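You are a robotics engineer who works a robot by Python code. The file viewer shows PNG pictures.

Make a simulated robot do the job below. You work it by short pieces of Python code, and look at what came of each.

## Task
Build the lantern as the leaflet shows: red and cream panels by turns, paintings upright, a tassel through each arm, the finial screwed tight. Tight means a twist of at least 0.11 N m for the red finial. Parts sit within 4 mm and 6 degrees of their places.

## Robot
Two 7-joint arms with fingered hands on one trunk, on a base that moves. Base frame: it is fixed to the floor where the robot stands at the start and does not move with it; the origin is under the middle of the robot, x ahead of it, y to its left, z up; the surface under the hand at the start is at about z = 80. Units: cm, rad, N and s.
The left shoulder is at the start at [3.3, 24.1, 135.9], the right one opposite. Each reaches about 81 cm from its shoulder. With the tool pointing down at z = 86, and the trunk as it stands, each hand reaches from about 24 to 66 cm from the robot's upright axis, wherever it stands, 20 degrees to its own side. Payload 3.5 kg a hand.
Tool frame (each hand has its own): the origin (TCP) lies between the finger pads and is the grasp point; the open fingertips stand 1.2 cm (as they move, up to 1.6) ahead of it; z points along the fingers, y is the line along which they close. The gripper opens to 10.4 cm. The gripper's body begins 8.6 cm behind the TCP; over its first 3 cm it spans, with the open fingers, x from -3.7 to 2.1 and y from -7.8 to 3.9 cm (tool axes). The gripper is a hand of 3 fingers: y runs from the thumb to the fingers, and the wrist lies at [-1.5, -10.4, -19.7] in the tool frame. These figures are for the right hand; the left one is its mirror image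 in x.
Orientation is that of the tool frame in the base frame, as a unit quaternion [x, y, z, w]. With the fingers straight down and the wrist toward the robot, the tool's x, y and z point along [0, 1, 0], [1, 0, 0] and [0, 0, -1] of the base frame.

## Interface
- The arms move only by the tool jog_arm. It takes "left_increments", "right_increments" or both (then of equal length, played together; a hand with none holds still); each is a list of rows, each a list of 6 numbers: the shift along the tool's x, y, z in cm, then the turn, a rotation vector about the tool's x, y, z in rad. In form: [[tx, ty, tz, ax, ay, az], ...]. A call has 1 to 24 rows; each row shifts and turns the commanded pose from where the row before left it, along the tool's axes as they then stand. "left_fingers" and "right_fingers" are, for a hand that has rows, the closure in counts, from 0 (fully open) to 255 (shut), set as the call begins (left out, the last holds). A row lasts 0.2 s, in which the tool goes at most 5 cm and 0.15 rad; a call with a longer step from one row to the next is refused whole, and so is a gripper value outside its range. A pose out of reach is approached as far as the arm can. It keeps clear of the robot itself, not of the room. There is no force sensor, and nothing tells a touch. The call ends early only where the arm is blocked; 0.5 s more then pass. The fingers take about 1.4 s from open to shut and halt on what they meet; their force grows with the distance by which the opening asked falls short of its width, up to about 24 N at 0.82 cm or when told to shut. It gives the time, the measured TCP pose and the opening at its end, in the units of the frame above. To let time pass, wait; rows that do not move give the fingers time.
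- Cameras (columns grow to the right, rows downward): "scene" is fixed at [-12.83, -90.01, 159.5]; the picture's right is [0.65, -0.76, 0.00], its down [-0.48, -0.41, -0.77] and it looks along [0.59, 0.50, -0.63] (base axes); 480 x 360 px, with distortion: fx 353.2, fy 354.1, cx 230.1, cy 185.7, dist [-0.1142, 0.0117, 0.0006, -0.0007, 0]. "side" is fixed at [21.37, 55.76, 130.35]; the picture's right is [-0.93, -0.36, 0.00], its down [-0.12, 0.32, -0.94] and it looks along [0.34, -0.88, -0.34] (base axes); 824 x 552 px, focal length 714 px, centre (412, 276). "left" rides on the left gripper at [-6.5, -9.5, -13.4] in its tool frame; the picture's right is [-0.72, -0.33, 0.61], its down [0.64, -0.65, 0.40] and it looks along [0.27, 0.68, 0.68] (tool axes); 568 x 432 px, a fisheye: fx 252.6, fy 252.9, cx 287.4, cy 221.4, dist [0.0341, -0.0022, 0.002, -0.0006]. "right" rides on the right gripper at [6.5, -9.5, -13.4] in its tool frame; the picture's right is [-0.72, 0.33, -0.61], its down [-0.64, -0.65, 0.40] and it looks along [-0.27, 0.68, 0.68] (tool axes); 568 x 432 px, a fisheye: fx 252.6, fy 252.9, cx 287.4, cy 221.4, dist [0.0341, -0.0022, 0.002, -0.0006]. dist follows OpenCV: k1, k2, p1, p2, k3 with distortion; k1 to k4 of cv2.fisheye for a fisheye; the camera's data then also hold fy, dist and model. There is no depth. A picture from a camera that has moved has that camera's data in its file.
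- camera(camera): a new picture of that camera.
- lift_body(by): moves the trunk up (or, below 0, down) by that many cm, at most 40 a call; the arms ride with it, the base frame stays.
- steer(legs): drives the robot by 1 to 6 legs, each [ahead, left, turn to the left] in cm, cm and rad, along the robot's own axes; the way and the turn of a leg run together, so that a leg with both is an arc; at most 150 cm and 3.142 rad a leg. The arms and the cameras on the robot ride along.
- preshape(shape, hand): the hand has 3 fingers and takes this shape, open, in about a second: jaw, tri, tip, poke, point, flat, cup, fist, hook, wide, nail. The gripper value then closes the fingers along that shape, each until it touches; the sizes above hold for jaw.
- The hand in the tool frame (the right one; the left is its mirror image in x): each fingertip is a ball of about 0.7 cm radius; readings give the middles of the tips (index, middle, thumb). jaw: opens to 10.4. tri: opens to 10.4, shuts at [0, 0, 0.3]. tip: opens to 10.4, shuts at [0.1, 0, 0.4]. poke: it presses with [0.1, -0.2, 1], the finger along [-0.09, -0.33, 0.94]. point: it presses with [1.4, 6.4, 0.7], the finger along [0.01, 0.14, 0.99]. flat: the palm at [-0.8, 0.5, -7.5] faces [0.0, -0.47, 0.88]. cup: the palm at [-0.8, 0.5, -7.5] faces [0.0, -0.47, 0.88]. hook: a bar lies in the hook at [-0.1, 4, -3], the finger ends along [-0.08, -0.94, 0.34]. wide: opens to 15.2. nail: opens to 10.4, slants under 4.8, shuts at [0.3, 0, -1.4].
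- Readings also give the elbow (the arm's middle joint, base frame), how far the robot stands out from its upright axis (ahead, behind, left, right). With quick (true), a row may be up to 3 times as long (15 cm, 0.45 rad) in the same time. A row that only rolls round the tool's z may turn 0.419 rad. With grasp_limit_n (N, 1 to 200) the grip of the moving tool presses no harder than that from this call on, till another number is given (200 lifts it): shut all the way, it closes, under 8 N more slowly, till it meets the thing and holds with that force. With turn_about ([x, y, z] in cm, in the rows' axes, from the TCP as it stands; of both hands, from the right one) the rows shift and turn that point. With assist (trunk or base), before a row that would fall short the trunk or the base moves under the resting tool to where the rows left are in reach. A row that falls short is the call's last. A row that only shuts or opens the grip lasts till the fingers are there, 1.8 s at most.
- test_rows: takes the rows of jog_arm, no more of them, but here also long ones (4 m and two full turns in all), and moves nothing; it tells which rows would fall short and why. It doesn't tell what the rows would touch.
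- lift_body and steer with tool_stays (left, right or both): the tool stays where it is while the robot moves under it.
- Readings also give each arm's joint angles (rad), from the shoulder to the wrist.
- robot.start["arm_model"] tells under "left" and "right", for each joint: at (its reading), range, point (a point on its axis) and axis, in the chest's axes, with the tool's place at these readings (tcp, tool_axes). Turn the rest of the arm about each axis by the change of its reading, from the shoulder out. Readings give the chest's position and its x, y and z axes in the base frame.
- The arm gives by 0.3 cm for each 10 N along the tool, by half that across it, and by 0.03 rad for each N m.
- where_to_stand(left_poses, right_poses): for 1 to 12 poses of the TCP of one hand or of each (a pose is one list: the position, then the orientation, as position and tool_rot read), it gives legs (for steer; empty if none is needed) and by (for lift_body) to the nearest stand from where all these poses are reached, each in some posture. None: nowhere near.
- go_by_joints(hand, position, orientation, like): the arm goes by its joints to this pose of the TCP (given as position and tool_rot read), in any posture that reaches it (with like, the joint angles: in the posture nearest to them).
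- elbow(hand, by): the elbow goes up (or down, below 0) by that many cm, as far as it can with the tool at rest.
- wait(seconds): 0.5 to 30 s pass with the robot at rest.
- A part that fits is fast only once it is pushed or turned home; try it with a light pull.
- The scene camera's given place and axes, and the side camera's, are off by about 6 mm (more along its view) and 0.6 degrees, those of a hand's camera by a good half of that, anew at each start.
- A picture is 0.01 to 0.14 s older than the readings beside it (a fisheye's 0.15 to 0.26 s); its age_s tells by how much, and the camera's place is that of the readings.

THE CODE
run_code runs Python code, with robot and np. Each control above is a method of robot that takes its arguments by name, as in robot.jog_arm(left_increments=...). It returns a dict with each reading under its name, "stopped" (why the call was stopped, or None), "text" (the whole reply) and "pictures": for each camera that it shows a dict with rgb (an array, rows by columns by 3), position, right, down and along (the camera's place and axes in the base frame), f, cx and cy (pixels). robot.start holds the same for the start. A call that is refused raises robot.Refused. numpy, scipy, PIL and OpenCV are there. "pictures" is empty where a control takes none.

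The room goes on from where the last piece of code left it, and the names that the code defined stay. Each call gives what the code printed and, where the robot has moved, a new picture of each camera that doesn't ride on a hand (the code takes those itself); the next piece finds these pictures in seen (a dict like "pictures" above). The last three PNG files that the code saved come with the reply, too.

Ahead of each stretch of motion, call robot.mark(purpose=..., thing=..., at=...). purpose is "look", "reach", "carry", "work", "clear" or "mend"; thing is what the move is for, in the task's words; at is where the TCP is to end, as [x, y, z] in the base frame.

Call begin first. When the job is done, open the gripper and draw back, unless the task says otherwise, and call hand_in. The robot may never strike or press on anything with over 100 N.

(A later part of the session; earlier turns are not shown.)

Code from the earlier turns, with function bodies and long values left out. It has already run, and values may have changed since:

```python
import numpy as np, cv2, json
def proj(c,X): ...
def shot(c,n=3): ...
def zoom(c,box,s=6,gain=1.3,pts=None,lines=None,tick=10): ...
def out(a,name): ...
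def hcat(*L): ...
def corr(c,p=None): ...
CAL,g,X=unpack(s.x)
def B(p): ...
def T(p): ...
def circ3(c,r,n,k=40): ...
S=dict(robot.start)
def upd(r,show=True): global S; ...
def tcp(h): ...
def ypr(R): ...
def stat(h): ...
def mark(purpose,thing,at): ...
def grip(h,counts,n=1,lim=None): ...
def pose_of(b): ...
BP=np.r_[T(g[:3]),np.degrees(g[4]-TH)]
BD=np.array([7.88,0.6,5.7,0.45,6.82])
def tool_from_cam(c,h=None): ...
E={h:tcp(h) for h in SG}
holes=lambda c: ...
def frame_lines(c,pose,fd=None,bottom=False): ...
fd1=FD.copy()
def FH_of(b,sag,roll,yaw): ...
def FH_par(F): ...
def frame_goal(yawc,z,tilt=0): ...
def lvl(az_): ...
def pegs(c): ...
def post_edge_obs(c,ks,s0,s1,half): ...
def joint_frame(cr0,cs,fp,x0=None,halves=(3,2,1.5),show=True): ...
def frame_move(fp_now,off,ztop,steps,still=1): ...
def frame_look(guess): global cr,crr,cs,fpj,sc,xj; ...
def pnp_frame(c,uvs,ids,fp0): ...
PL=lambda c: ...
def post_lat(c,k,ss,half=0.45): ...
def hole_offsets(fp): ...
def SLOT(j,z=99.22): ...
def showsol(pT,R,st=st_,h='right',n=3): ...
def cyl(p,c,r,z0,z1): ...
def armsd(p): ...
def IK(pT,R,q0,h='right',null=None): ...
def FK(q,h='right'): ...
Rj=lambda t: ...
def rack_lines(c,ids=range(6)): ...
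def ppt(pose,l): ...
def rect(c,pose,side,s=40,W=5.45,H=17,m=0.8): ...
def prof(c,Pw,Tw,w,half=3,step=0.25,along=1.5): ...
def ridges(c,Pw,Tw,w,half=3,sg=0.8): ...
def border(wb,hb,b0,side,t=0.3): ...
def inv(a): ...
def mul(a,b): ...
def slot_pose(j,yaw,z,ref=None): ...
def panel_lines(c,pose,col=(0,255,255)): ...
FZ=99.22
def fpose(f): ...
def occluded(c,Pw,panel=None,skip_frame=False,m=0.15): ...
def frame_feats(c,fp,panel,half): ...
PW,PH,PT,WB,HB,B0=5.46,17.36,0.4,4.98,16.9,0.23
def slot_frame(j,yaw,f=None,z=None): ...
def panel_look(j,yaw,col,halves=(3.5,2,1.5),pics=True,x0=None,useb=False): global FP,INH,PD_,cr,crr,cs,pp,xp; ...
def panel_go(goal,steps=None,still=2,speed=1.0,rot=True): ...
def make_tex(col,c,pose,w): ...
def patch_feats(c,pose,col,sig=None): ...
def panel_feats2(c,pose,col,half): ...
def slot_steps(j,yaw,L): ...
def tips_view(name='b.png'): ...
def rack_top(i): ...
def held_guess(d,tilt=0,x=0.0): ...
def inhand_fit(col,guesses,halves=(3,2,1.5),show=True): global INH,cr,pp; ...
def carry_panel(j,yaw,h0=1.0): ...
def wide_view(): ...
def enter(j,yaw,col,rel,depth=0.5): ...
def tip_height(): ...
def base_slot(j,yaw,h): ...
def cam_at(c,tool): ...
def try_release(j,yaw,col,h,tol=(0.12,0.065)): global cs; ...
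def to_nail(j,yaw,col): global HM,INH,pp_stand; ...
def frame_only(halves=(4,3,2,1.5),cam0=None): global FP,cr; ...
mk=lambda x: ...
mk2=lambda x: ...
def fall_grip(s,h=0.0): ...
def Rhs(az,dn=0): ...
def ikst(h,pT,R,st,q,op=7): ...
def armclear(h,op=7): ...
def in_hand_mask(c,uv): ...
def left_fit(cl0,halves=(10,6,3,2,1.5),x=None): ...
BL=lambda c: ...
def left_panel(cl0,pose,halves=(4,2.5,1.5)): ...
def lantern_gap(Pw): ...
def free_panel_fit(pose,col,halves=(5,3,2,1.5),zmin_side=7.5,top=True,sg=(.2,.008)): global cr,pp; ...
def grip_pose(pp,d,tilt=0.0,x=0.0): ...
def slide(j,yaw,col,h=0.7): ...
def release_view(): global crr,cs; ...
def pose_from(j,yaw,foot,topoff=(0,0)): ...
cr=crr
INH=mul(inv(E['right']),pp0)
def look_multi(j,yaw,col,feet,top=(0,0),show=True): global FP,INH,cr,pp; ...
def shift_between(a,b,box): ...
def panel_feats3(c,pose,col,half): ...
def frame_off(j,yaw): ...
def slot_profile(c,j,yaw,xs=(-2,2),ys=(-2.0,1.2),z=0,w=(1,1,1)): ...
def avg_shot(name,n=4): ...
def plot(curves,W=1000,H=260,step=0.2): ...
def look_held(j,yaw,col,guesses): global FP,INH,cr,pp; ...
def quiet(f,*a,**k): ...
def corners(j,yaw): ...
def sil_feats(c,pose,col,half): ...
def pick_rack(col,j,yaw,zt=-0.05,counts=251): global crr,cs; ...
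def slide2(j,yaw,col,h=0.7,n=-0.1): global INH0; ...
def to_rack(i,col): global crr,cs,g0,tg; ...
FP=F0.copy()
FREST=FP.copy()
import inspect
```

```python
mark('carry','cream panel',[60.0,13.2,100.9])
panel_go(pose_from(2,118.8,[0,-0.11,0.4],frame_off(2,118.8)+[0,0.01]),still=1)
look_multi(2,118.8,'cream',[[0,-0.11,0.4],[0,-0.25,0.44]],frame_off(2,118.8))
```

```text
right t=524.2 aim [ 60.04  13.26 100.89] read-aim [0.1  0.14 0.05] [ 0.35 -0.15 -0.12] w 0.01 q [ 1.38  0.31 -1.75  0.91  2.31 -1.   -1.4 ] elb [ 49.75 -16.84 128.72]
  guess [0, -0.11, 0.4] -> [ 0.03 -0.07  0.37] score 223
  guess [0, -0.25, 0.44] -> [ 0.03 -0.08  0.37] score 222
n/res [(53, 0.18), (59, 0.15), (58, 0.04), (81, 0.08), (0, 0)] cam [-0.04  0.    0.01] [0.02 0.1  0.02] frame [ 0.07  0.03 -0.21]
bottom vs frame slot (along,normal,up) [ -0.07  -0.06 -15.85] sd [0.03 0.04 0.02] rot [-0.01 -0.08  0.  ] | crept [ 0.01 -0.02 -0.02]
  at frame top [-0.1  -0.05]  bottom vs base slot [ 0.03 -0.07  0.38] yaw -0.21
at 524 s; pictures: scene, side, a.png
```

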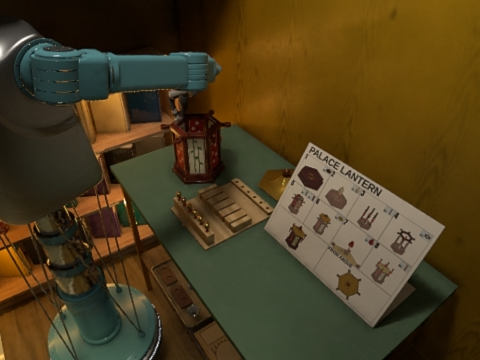

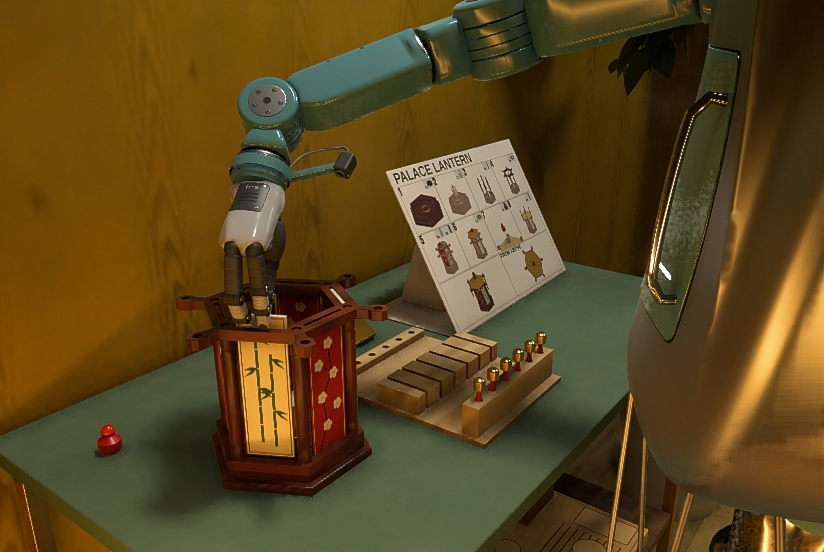

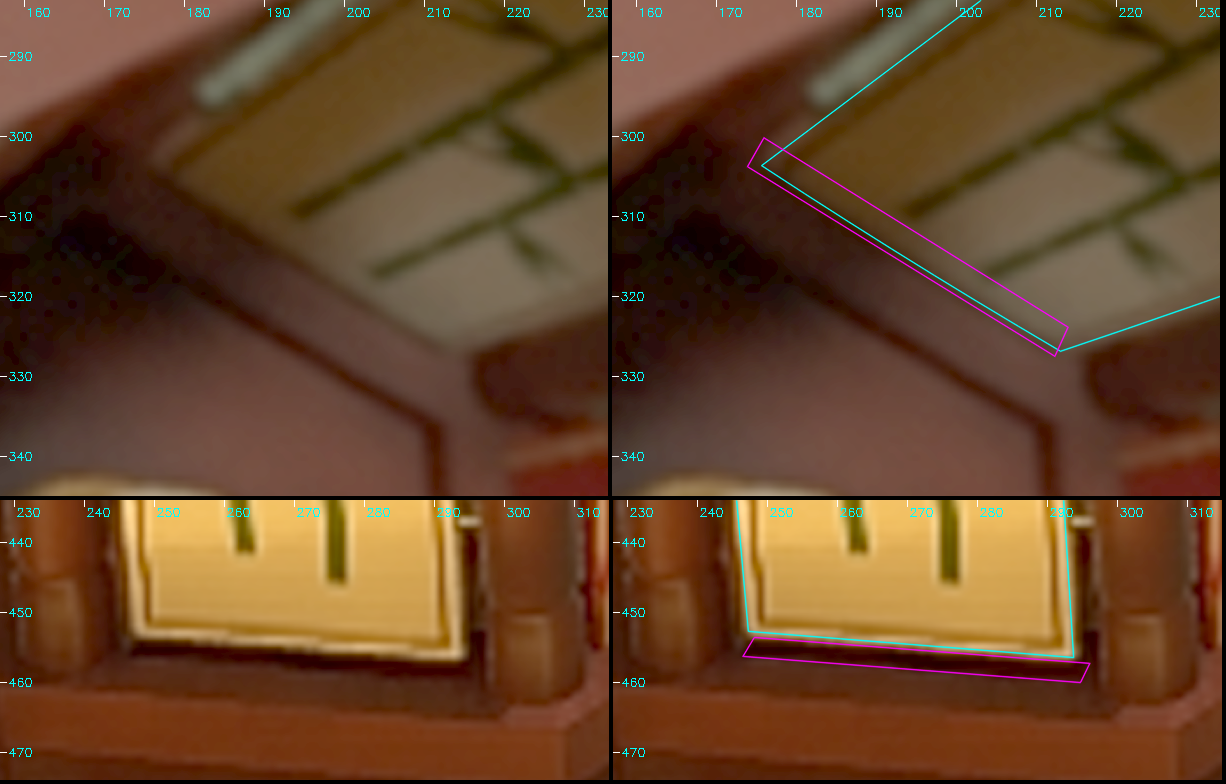

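```python
mark('clear','cream panel',[60.0,13.2,100.9])
grip('right',222,n=1)
crr=corr(shot('right')); cs=corr(shot('side')); out(hcat(zoom(crr,(150,200,330,350),4,1.9),zoom(cs,(200,250,390,480),3,1.6)),'c.png')
```

```text
right t=525.5 width 1.73 [[0.62, 1.39, 0.4], [-1.09, 1.39, 0.38], [-0.02, -1.71, 0.18]]
at 526 s; pictures: scene, side, c.png
```

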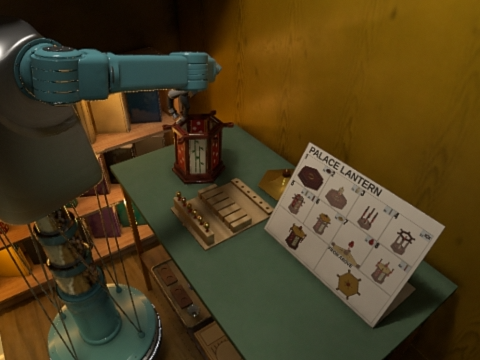

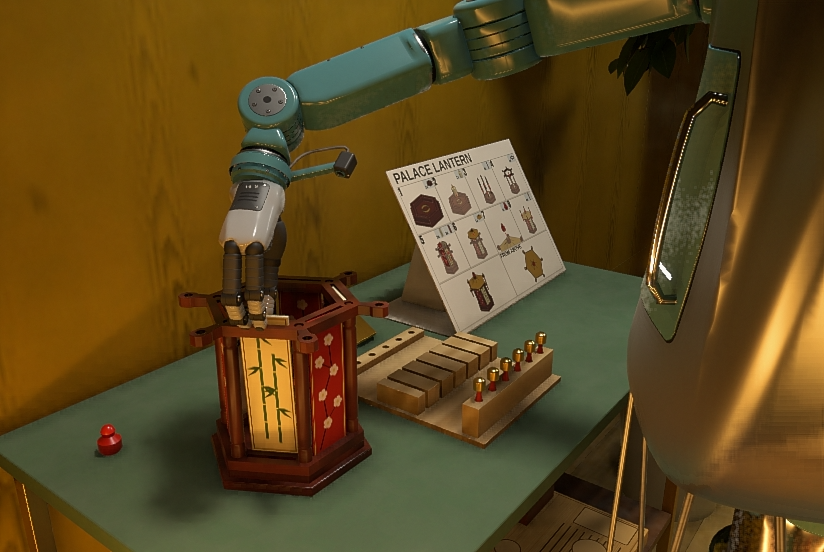

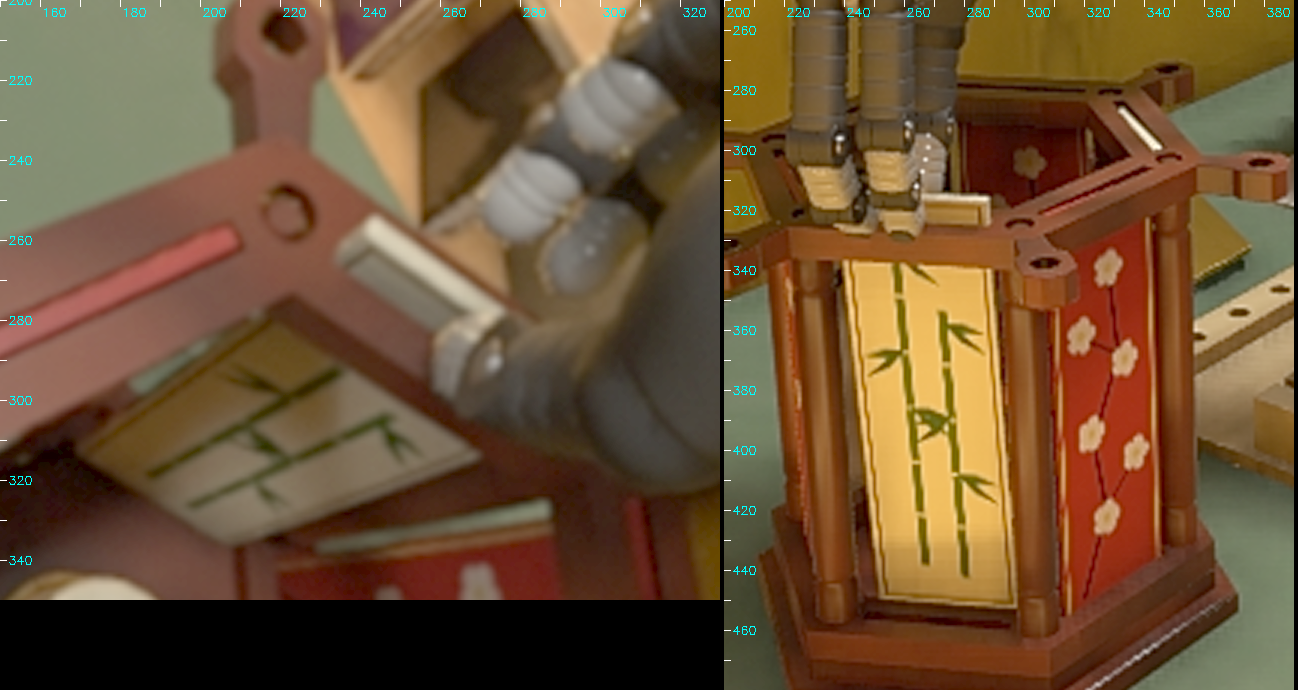

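```python
stat('right')
frame_only()
print(FP)
look_multi(2,118.8,'cream',[[0,-1.2,0],[0.3,-1.0,0],[0.3,-1.5,0],[0,-0.8,0]],frame_off(2,118.8))
```

```text
right t=525.5 T [ 60.13  13.44 100.99] ypr [116.37   4.1    0.63] w 1.73 q [ 1.38  0.31 -1.75  0.91  2.31 -1.   -1.4 ] elb [ 49.43 -16.73 129.02]
cam [ 0.27  0.35 -0.56] [-0.23 -0.15  0.02] frame [ 0.76 -0.23 -0.05] [(26, 0.14), (35, 0.73), (3, 0.18)]
[64.18  7.01 28.77]
  guess [0, -1.2, 0] -> [ 0.05 -1.65 -0.14] score 157
  guess [0.3, -1.0, 0] -> [ 0.14 -0.84 -0.  ] score 67
  guess [0.3, -1.5, 0] -> [ 0.5  -1.83 -0.26] score 97
  guess [0, -0.8, 0] -> [-0.05 -1.38 -0.36] score 139
n/res [(9, 0.17), (31, 0.38), (59, 0.05), (81, 0.07), (0, 0)] cam [ 0.01  0.05 -0.09] [ 0.13 -0.03 -0.09] frame [ 0.98 -0.38 -0.12]
bottom vs frame slot (along,normal,up) [ -0.63  -0.87 -16.39] sd [0.05 0.06 0.03] rot [-1.95  0.24  0.09] | crept [-0.02  0.02  0.06]
  at frame top [-0.56 -0.32]  bottom vs base slot [ 0.06 -1.67 -0.15] yaw -0.03
at 526 s; pictures: a.png
```

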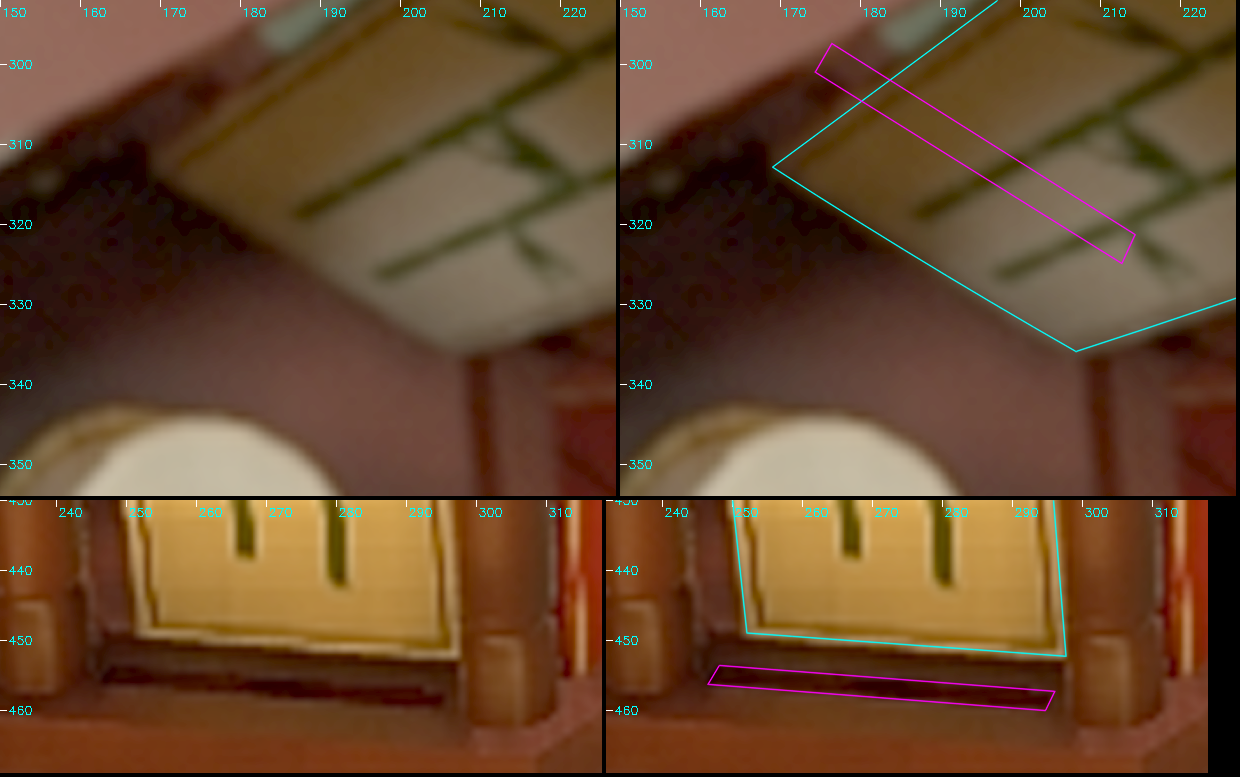

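```python
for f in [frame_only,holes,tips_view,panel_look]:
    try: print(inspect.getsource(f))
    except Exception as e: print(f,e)
crr=corr(shot('right')); cs=corr(shot('side')); csc=corr(shot('scene'))
out(zoom(crr,(60,150,400,430),3,1.7),'c.png')
out(hcat(zoom(cs,(170,250,400,500),4,1.6),zoom(csc,(160,85,235,190),6,1.8)),'d.png')
```

```text
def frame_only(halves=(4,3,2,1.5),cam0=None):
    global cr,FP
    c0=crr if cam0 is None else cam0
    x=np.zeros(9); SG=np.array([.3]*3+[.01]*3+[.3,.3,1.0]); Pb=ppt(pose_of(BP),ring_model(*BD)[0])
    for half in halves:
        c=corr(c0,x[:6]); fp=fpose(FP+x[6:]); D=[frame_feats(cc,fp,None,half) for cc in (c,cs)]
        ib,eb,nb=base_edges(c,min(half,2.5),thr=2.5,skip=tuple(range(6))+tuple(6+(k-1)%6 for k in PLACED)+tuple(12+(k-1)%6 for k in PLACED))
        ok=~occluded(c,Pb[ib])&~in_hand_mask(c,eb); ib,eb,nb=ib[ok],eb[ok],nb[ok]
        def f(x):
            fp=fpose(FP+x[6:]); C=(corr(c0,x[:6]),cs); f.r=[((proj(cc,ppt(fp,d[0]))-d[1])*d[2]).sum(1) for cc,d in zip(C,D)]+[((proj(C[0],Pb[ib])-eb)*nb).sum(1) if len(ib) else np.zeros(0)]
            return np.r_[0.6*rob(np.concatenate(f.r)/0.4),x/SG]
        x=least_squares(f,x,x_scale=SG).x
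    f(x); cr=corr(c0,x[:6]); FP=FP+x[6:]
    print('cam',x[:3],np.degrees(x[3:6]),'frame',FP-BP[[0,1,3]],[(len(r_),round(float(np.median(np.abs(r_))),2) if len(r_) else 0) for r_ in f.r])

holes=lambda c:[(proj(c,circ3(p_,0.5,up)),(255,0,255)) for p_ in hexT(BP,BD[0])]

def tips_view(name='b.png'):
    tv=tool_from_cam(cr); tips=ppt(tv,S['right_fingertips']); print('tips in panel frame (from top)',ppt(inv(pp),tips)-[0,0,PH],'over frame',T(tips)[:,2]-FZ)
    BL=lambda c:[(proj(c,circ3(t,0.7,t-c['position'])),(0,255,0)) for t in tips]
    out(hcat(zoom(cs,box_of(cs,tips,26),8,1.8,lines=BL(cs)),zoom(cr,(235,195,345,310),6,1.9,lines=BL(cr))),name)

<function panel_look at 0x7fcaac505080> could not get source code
at 526 s; pictures: c.png, d.png
```

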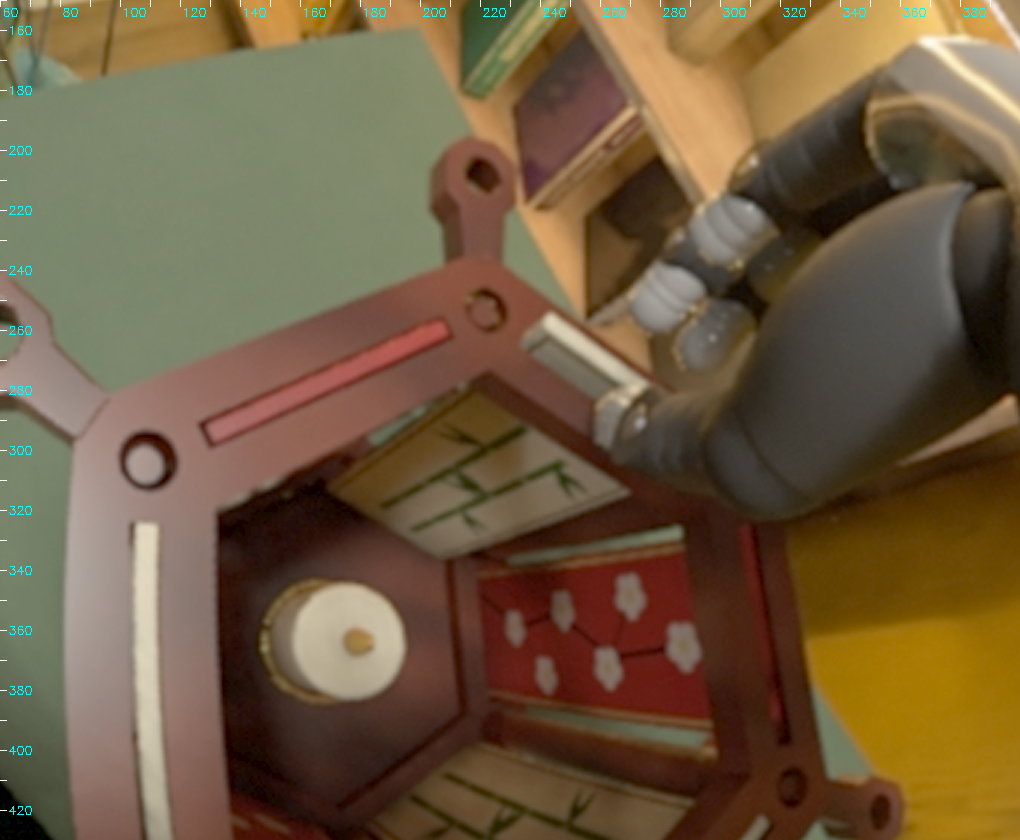

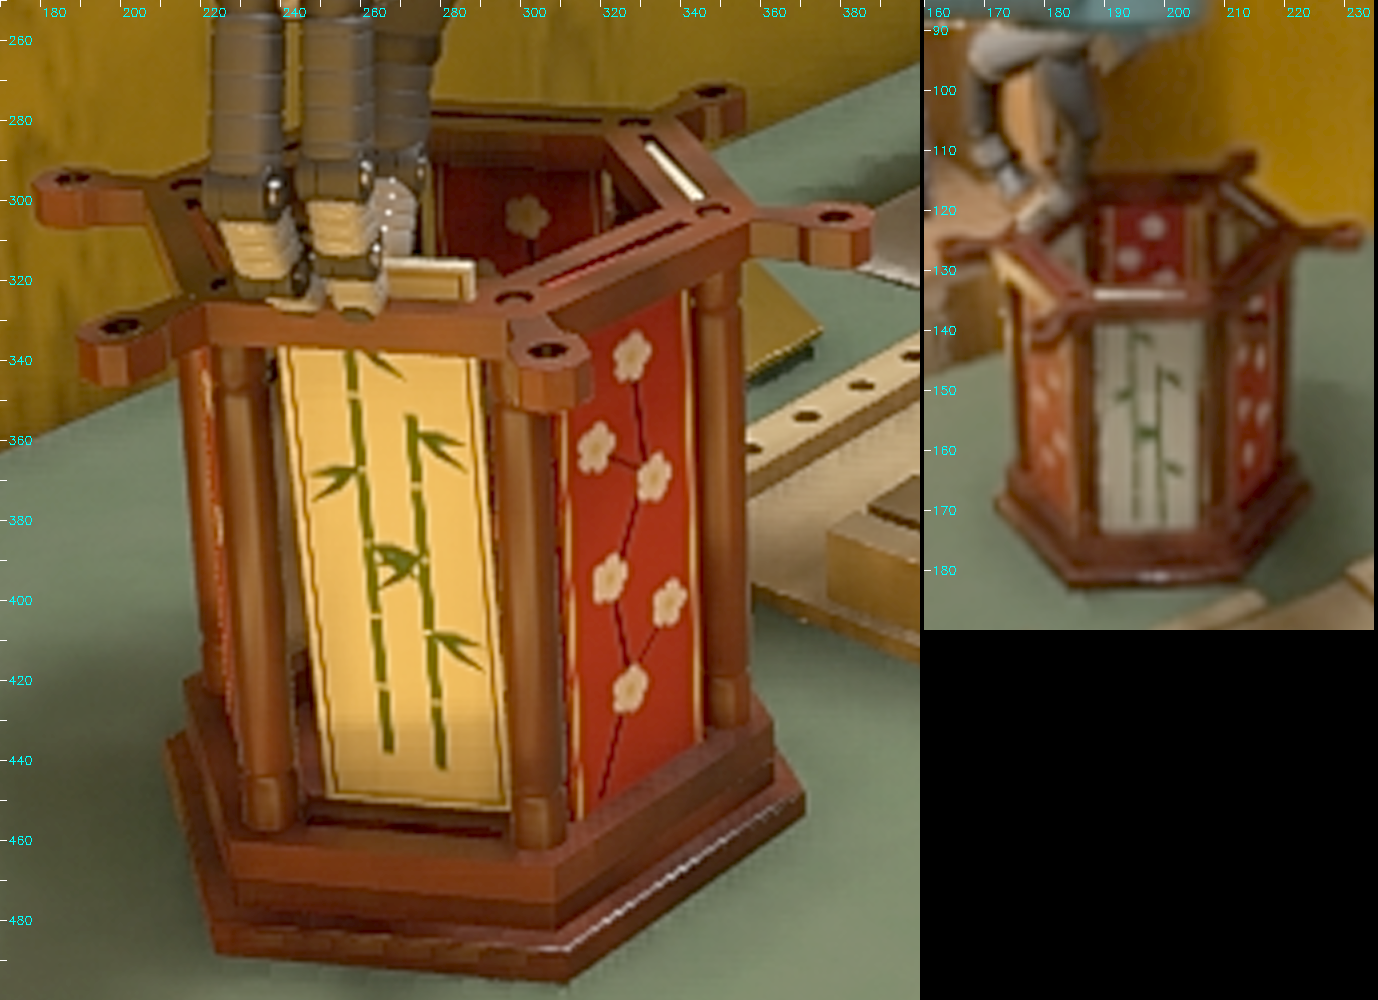

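```python
print(BD,fd1,PH,FZ)
FP=BP[[0,1,3]]+np.array([0.3,-0.5,0]); frame_only(halves=(4,3,2,1.5,1.5))
out(hcat(zoom(cr,(60,170,380,430),3,1.7,lines=frame_lines(cr,fpose(FP),fd1,False)+holes(cr)),zoom(cs,(170,260,400,370),3,1.6,lines=frame_lines(cs,fpose(FP),fd1,False))),'c.png')
```

```text
[7.88 0.5  5.66 0.5  6.82] [ 5.62  8.12 11.45  0.5   1.06  1.2 ] 17.36 99.22
cam [-0.31  0.47 -0.03] [ 0.45  0.33 -0.06] frame [ 0.61 -0.78 -0.08] [(58, 0.23), (60, 0.15), (3, 0.82)]
at 526 s; pictures: c.png
```

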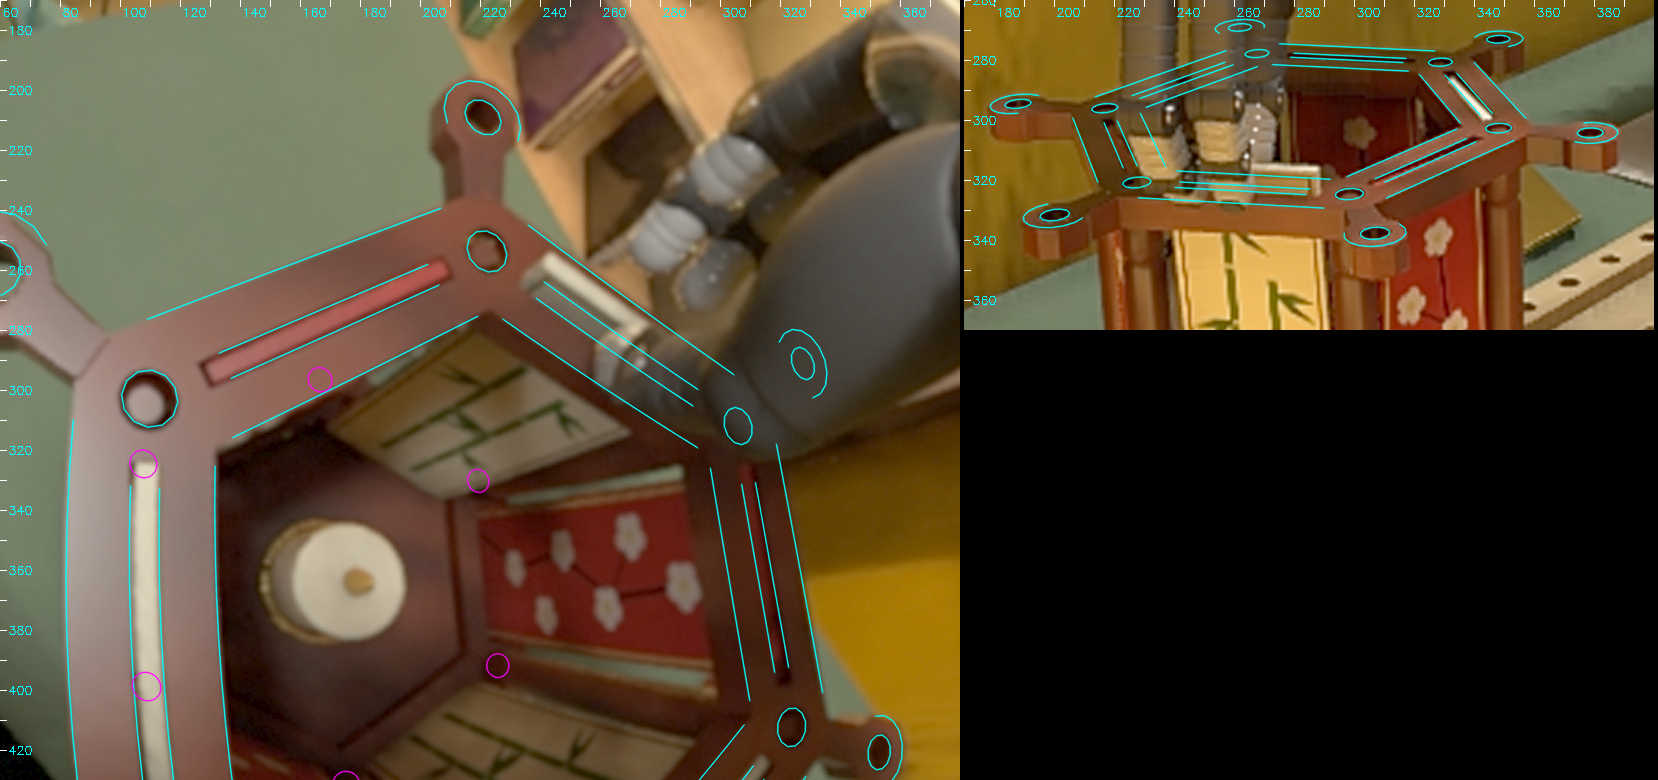

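```python
tv=tool_from_cam(cr); tr_=tcp('right')
bs=base_slot(2,118.8,0)
for nm,t_ in (('vision',tv),('reading',tr_)):
    print(nm,'tcp in base slot frame',ppt(inv(bs),t_[0]),'tips',ppt(inv(bs),ppt(t_,S['right_fingertips'])),ypr(t_[1]))
print('frame top in it',FZ-BP[2])
tips=ppt(tr_,S['right_fingertips'])
BL=lambda c:[(proj(c,circ3(t,0.7,t-c['position'])),(0,255,0)) for t in tips]
out(hcat(zoom(crr,(225,215,325,320),8,2.0),zoom(crr,(225,215,325,320),8,2.0,lines=BL(crr))),'c.png')
out(hcat(zoom(cs,(215,280,300,345),9,1.8),zoom(csc,(162,100,200,140),14,1.8,lines=BL(csc))),'d.png')
print({k:v for k,v in S.items() if 'right' in k})
```

```text
vision tcp in base slot frame [[-0.03 -0.04 17.83]] tips [[-0.6   1.4  17.55]
 [ 1.11  1.33 17.56]
 [-0.08 -1.73 17.51]] [116.61   4.71   0.47]
reading tcp in base slot frame [[ 0.1   0.19 18.  ]] tips [[-0.46  1.63 17.71]
 [ 1.25  1.56 17.71]
 [ 0.05 -1.5  17.7 ]] [116.37   4.1    0.63]
frame top in it 16.23397567606507
{'right_position': [61.56, -2.47, 100.99], 'right_tool_rot': [-0.1, 0.994, 0.035, -0.009], 'right_gripper_width': 1.73, 'right_shape': 'jaw', 'right_fingertips': [[0.62, 1.39, 0.4], [-1.09, 1.39, 0.38], [-0.02, -1.71, 0.18]], 'right_joint angles': [1.384, 0.309, -1.754, 0.913, 2.307, -1.002, -1.401], 'right_elbow': [43.47, -28.88, 129.02], "right joints allow a turn about the tool's z of": [0.698, -0.349]}
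at 526 s; pictures: c.png, d.png
```

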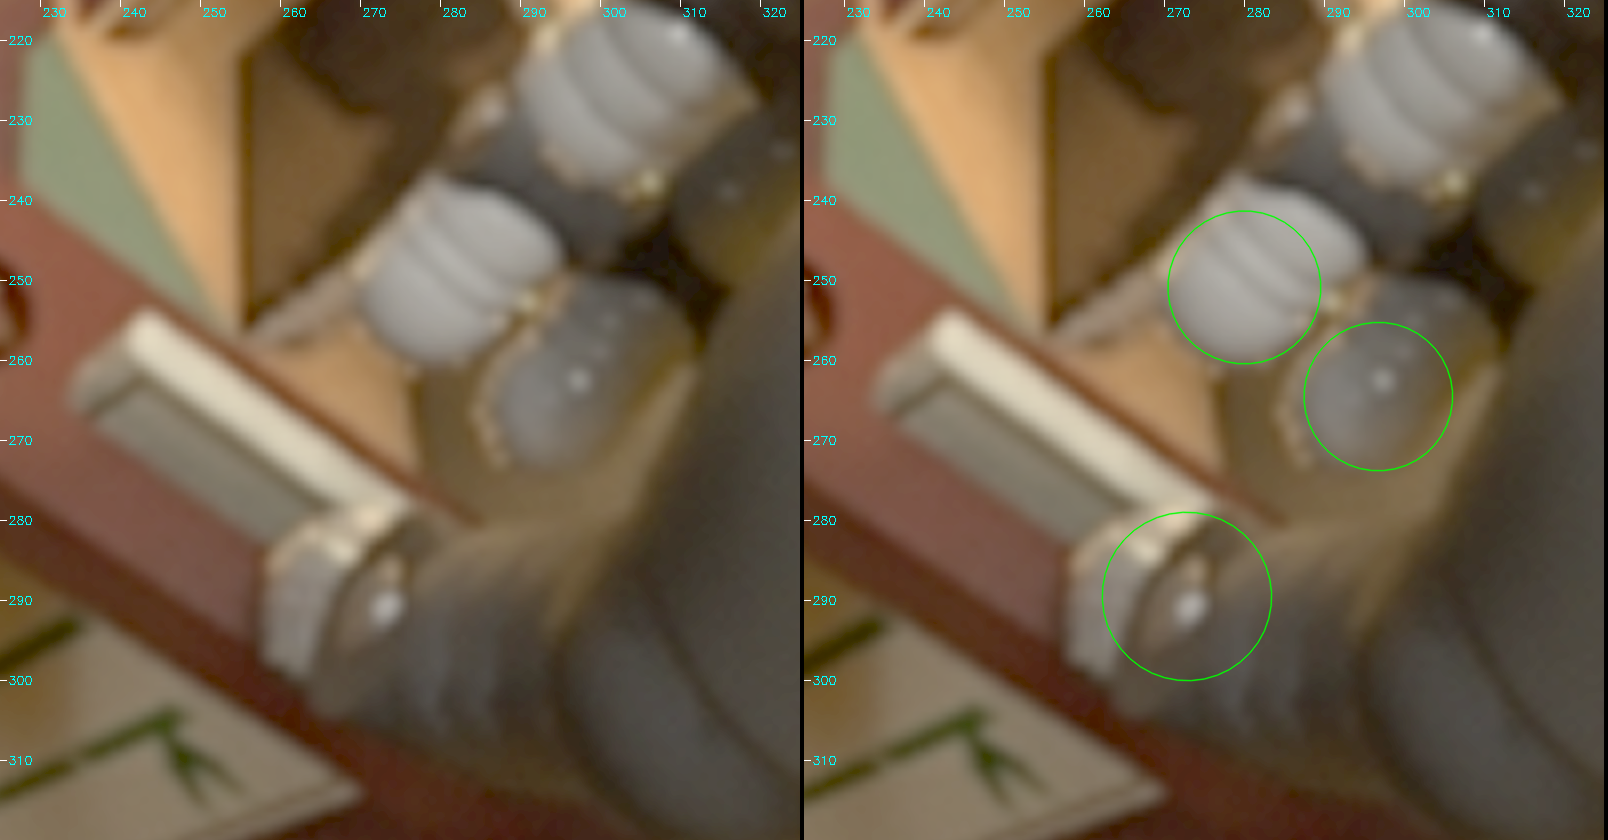

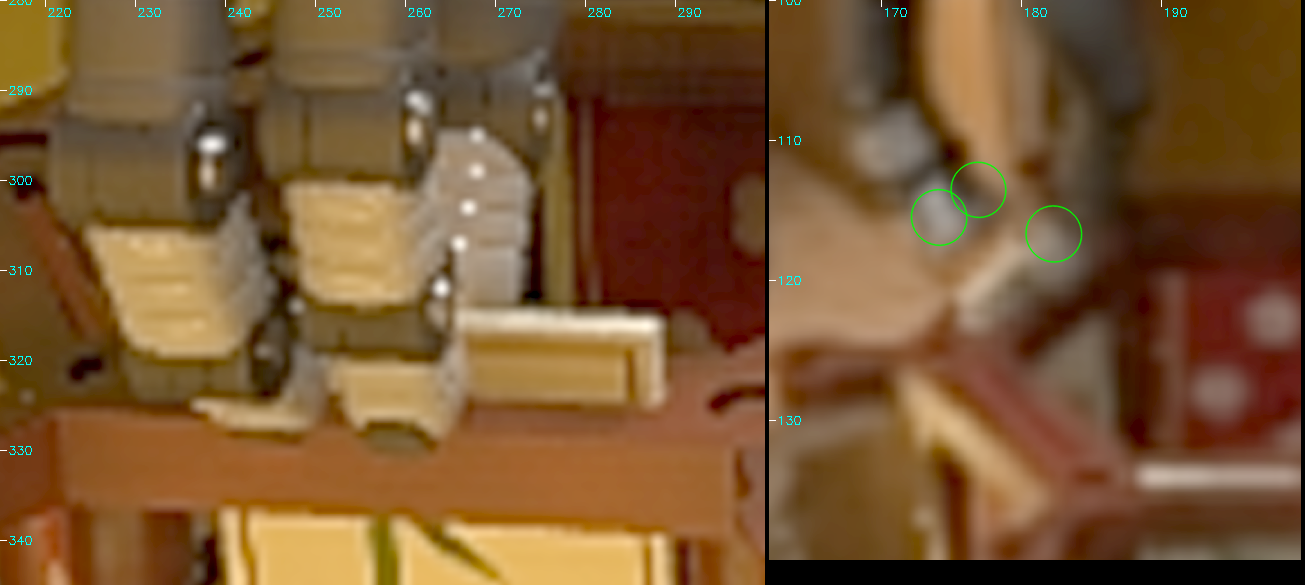

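```python
print({k:(T(v) if np.shape(v)==(3,) else v) for k,v in X.items()})
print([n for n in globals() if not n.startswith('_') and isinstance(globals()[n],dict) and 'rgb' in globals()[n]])
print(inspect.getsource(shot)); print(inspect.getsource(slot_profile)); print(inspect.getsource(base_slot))
hexl=lambda ap,z:np.array([ppt(pose_of(BP),np.array([np.cos(k*np.pi/3),np.sin(k*np.pi/3),0])*ap/np.cos(np.pi/6)+[0,0,z])[0] for k in range(7)])
for nm,c in (('fit',cr),('read',crr)):
    print(nm,[proj(c,B([BP[0],BP[1],z])) for z in (88,89,90,91)])
L=lambda c:[proj(c,np.vstack([np.linspace(a,b,10) for a,b in zip(hexl(5.62,0)[:-1],hexl(5.62,0)[1:])]))]+holes(c)
out(hcat(zoom(cr,(125,290,245,430),6,2.4,lines=L(cr)),zoom(crr,(125,290,245,430),6,2.4,lines=L(crr))),'c.png')
out(hcat(zoom(cs,(225,425,320,475),8,2.0),zoom(cs,(225,425,320,475),8,2.0,lines=L(cs))),'d.png')
```

```text
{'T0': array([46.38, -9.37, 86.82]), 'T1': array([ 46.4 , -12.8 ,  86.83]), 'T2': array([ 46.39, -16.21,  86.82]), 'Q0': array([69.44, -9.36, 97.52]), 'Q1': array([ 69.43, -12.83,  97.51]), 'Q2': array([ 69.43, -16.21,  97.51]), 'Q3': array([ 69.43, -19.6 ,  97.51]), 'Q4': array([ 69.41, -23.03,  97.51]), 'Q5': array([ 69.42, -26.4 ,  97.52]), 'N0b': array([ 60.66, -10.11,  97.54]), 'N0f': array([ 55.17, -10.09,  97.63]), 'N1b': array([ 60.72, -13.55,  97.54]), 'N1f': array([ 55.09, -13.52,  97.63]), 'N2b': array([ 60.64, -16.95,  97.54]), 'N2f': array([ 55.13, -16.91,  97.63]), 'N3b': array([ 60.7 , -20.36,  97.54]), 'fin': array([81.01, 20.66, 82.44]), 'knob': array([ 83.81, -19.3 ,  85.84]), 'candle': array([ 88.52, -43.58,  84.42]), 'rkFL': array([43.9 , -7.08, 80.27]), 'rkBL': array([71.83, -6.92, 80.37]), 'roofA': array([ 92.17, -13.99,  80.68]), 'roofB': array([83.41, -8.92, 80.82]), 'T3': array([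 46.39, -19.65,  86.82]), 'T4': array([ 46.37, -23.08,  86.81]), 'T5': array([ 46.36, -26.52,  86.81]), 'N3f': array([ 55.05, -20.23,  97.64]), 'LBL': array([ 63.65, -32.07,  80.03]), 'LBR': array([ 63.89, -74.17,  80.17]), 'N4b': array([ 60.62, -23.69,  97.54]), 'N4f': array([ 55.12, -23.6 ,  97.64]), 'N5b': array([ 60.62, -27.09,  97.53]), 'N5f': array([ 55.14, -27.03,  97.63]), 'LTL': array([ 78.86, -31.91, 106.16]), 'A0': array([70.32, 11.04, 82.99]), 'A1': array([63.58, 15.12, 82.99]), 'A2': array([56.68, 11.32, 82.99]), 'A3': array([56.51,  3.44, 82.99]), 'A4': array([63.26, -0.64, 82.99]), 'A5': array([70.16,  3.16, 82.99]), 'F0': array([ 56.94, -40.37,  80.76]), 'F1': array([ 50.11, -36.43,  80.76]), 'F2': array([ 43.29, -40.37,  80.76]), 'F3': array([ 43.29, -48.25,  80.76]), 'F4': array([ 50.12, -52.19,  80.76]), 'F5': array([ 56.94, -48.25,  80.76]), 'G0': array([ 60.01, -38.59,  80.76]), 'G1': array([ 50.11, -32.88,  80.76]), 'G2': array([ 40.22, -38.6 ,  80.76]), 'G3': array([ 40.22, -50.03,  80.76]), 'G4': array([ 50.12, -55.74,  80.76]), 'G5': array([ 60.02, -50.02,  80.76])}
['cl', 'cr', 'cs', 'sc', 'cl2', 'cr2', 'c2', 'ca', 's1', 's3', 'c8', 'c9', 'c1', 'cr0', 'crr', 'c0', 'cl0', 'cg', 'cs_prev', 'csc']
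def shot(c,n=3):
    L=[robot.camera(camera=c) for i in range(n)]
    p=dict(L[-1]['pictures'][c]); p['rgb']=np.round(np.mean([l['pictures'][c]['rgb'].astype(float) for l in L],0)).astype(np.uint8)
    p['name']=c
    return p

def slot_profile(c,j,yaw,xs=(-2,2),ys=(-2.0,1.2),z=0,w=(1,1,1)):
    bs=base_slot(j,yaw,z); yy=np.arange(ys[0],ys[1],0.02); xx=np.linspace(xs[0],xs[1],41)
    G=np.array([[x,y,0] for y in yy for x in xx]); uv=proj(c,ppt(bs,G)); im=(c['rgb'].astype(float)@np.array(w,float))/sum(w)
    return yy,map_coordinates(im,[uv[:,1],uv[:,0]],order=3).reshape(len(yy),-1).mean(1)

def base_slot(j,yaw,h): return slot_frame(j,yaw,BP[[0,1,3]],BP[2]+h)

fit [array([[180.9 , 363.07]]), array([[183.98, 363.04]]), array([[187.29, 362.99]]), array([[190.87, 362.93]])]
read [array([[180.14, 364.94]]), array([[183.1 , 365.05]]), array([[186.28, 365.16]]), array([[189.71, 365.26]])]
at 526 s; pictures: c.png, d.png
```

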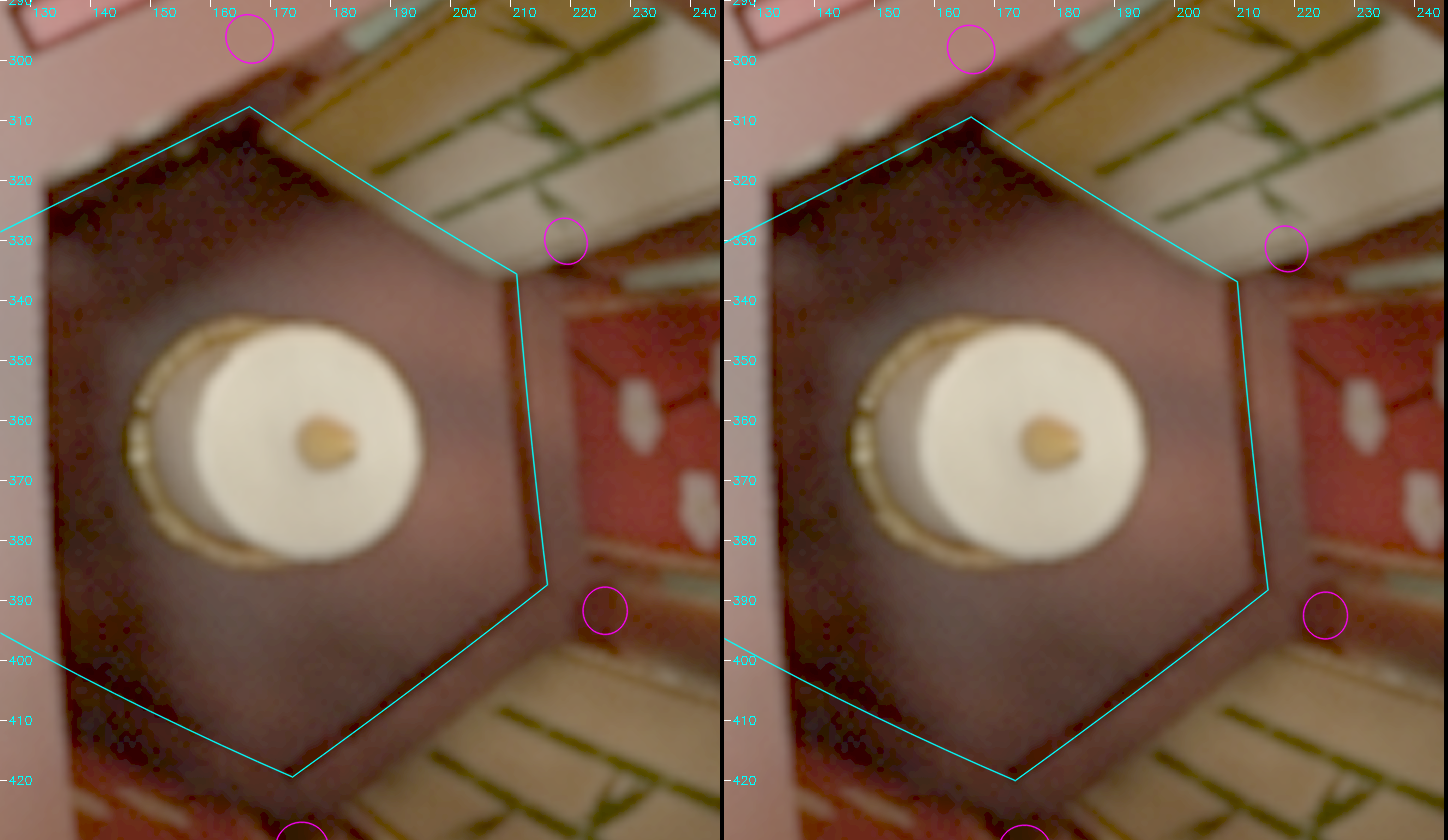

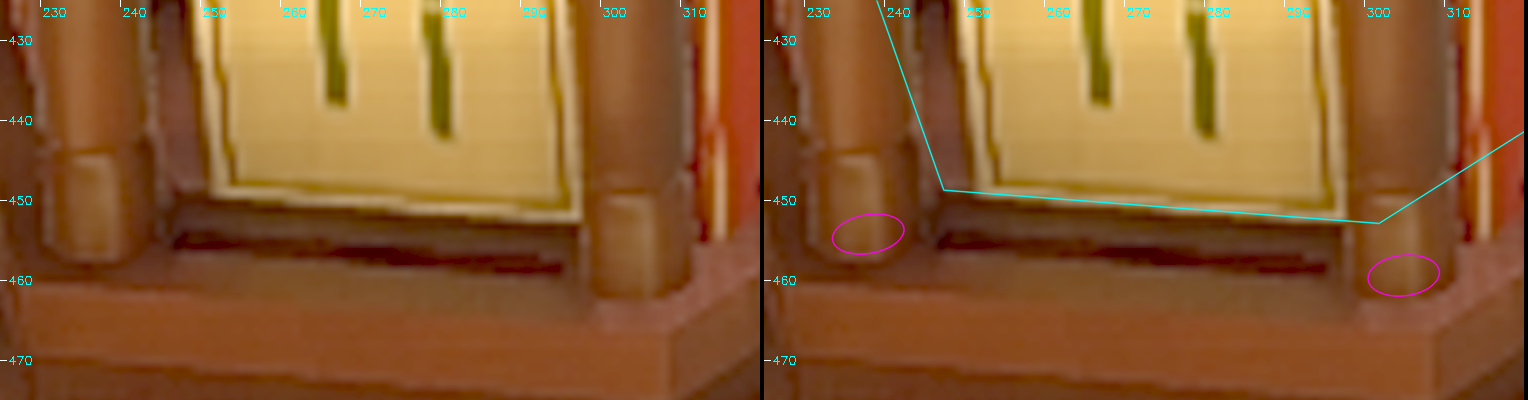

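```python
mark('mend','cream panel',[60.0,13.2,100.8])
grip('right',236,n=1)
crr=corr(shot('right')); cs=corr(shot('side')); stat('right')
FP=BP[[0,1,3]]+np.array([0.3,-0.4,0]); frame_only(halves=(4,3,2,1.5,1.5))
out(hcat(zoom(cr,(150,200,330,350),4,1.9,lines=L(cr)),zoom(cs,(200,280,390,480),4,1.6,lines=L(cs))),'c.png')
```

```text
right t=526.8 width 1.04 [[0.63, 0.64, 0.27], [-1.18, 0.78, 0.19], [0.15, -0.64, -0.05]]
right t=526.8 T [ 60.19  13.36 100.81] ypr [116.37   4.21   0.61] w 1.04 q [ 1.38  0.31 -1.75  0.91  2.31 -1.   -1.41] elb [ 49.65 -16.75 128.82]
cam [-0.27 -0.13  0.  ] [-0.14  0.17 -0.08] frame [ 0.08 -0.02 -0.01] [(58, 0.25), (61, 0.13), (2, 1.15)]
at 527 s; pictures: scene, side, c.png
```

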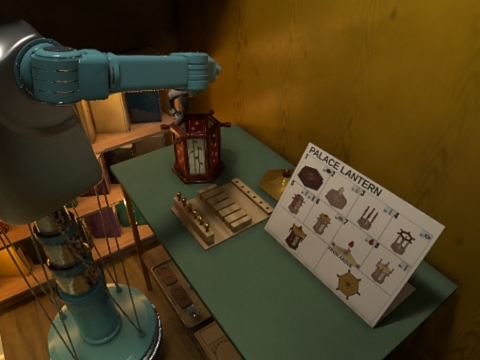

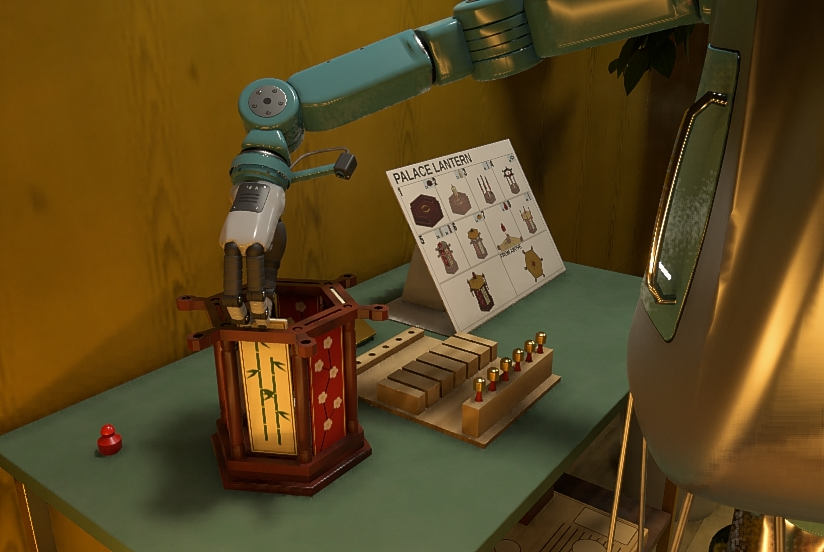

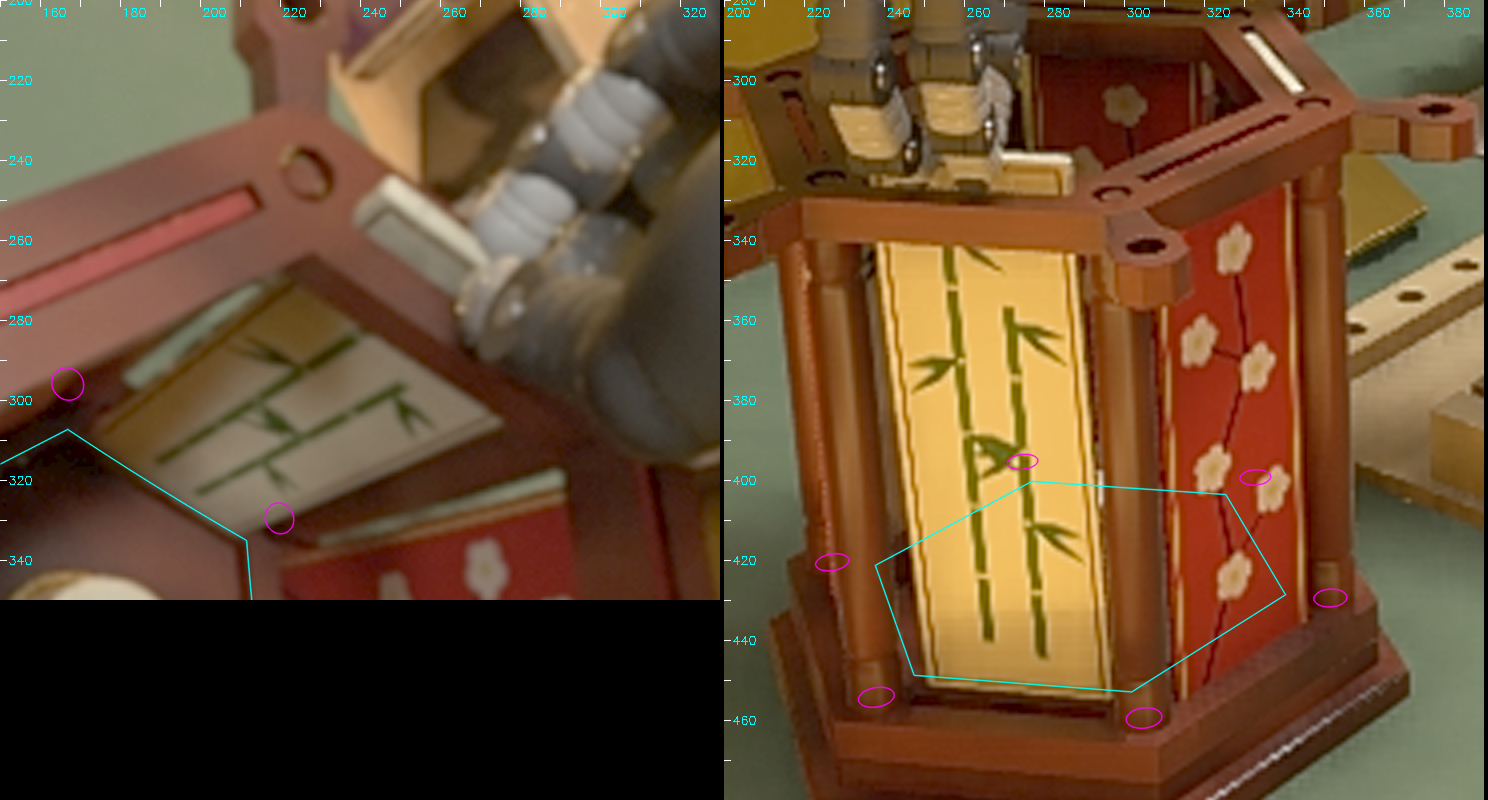

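```python
upd(robot.wait(seconds=0.6)); stat('right'); print(S['right_fingertips'])
crr=corr(shot('right')); cs=corr(shot('side'))
frame_only(halves=(3,2,1.5,1.5)); E['right']=tool_from_cam(cr)
look_multi(2,118.8,'cream',[[0,-0.9,0],[0.2,-0.6,0],[0.2,-1.1,0]],frame_off(2,118.8))
tips_view()
```

```text
right t=527.4 T [ 60.06  13.23 100.79] ypr [116.48   4.21   0.61] w 0.78 q [ 1.38  0.31 -1.75  0.91  2.31 -1.   -1.4 ] elb [ 49.79 -16.49 128.9 ]
[[0.6, 0.7, 0.33], [-1.06, 0.77, 0.35], [0.03, -0.83, 0.11]]
cam [-0.26 -0.1  -0.09] [ 0.17  0.07 -0.03] frame [ 0.08 -0.05 -0.05] [(58, 0.26), (64, 0.15), (1, 0.73)]
  guess [0, -0.9, 0] -> [-0.05 -1.02  0.02] score 213
  guess [0.2, -0.6, 0] -> [-0.05 -1.01  0.02] score 213
  guess [0.2, -1.1, 0] -> [-0.05 -1.02  0.02] score 217
n/res [(51, 0.21), (60, 0.16), (66, 0.07), (81, 0.09), (1, 0.2)] cam [ 0.02 -0.01 -0.01] [-0.04 -0.02  0.04] frame [ 0.07 -0.06 -0.07]
bottom vs frame slot (along,normal,up) [ -0.09  -0.93 -16.22] sd [0.03 0.04 0.02] rot [-3.45  0.07 -0.67] | crept [-0.01  0.01  0.02]
  at frame top [-0.07  0.04]  bottom vs base slot [-0.05 -1.02  0.02] yaw -0.75
tips in panel frame (from top) [[-0.64  0.77  0.26]
 [ 1.02  0.79  0.23]
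 [-0.11 -0.79  0.27]] over frame [1.32 1.29 1.42]
at 527 s; pictures: scene, side, a.png, b.png
```

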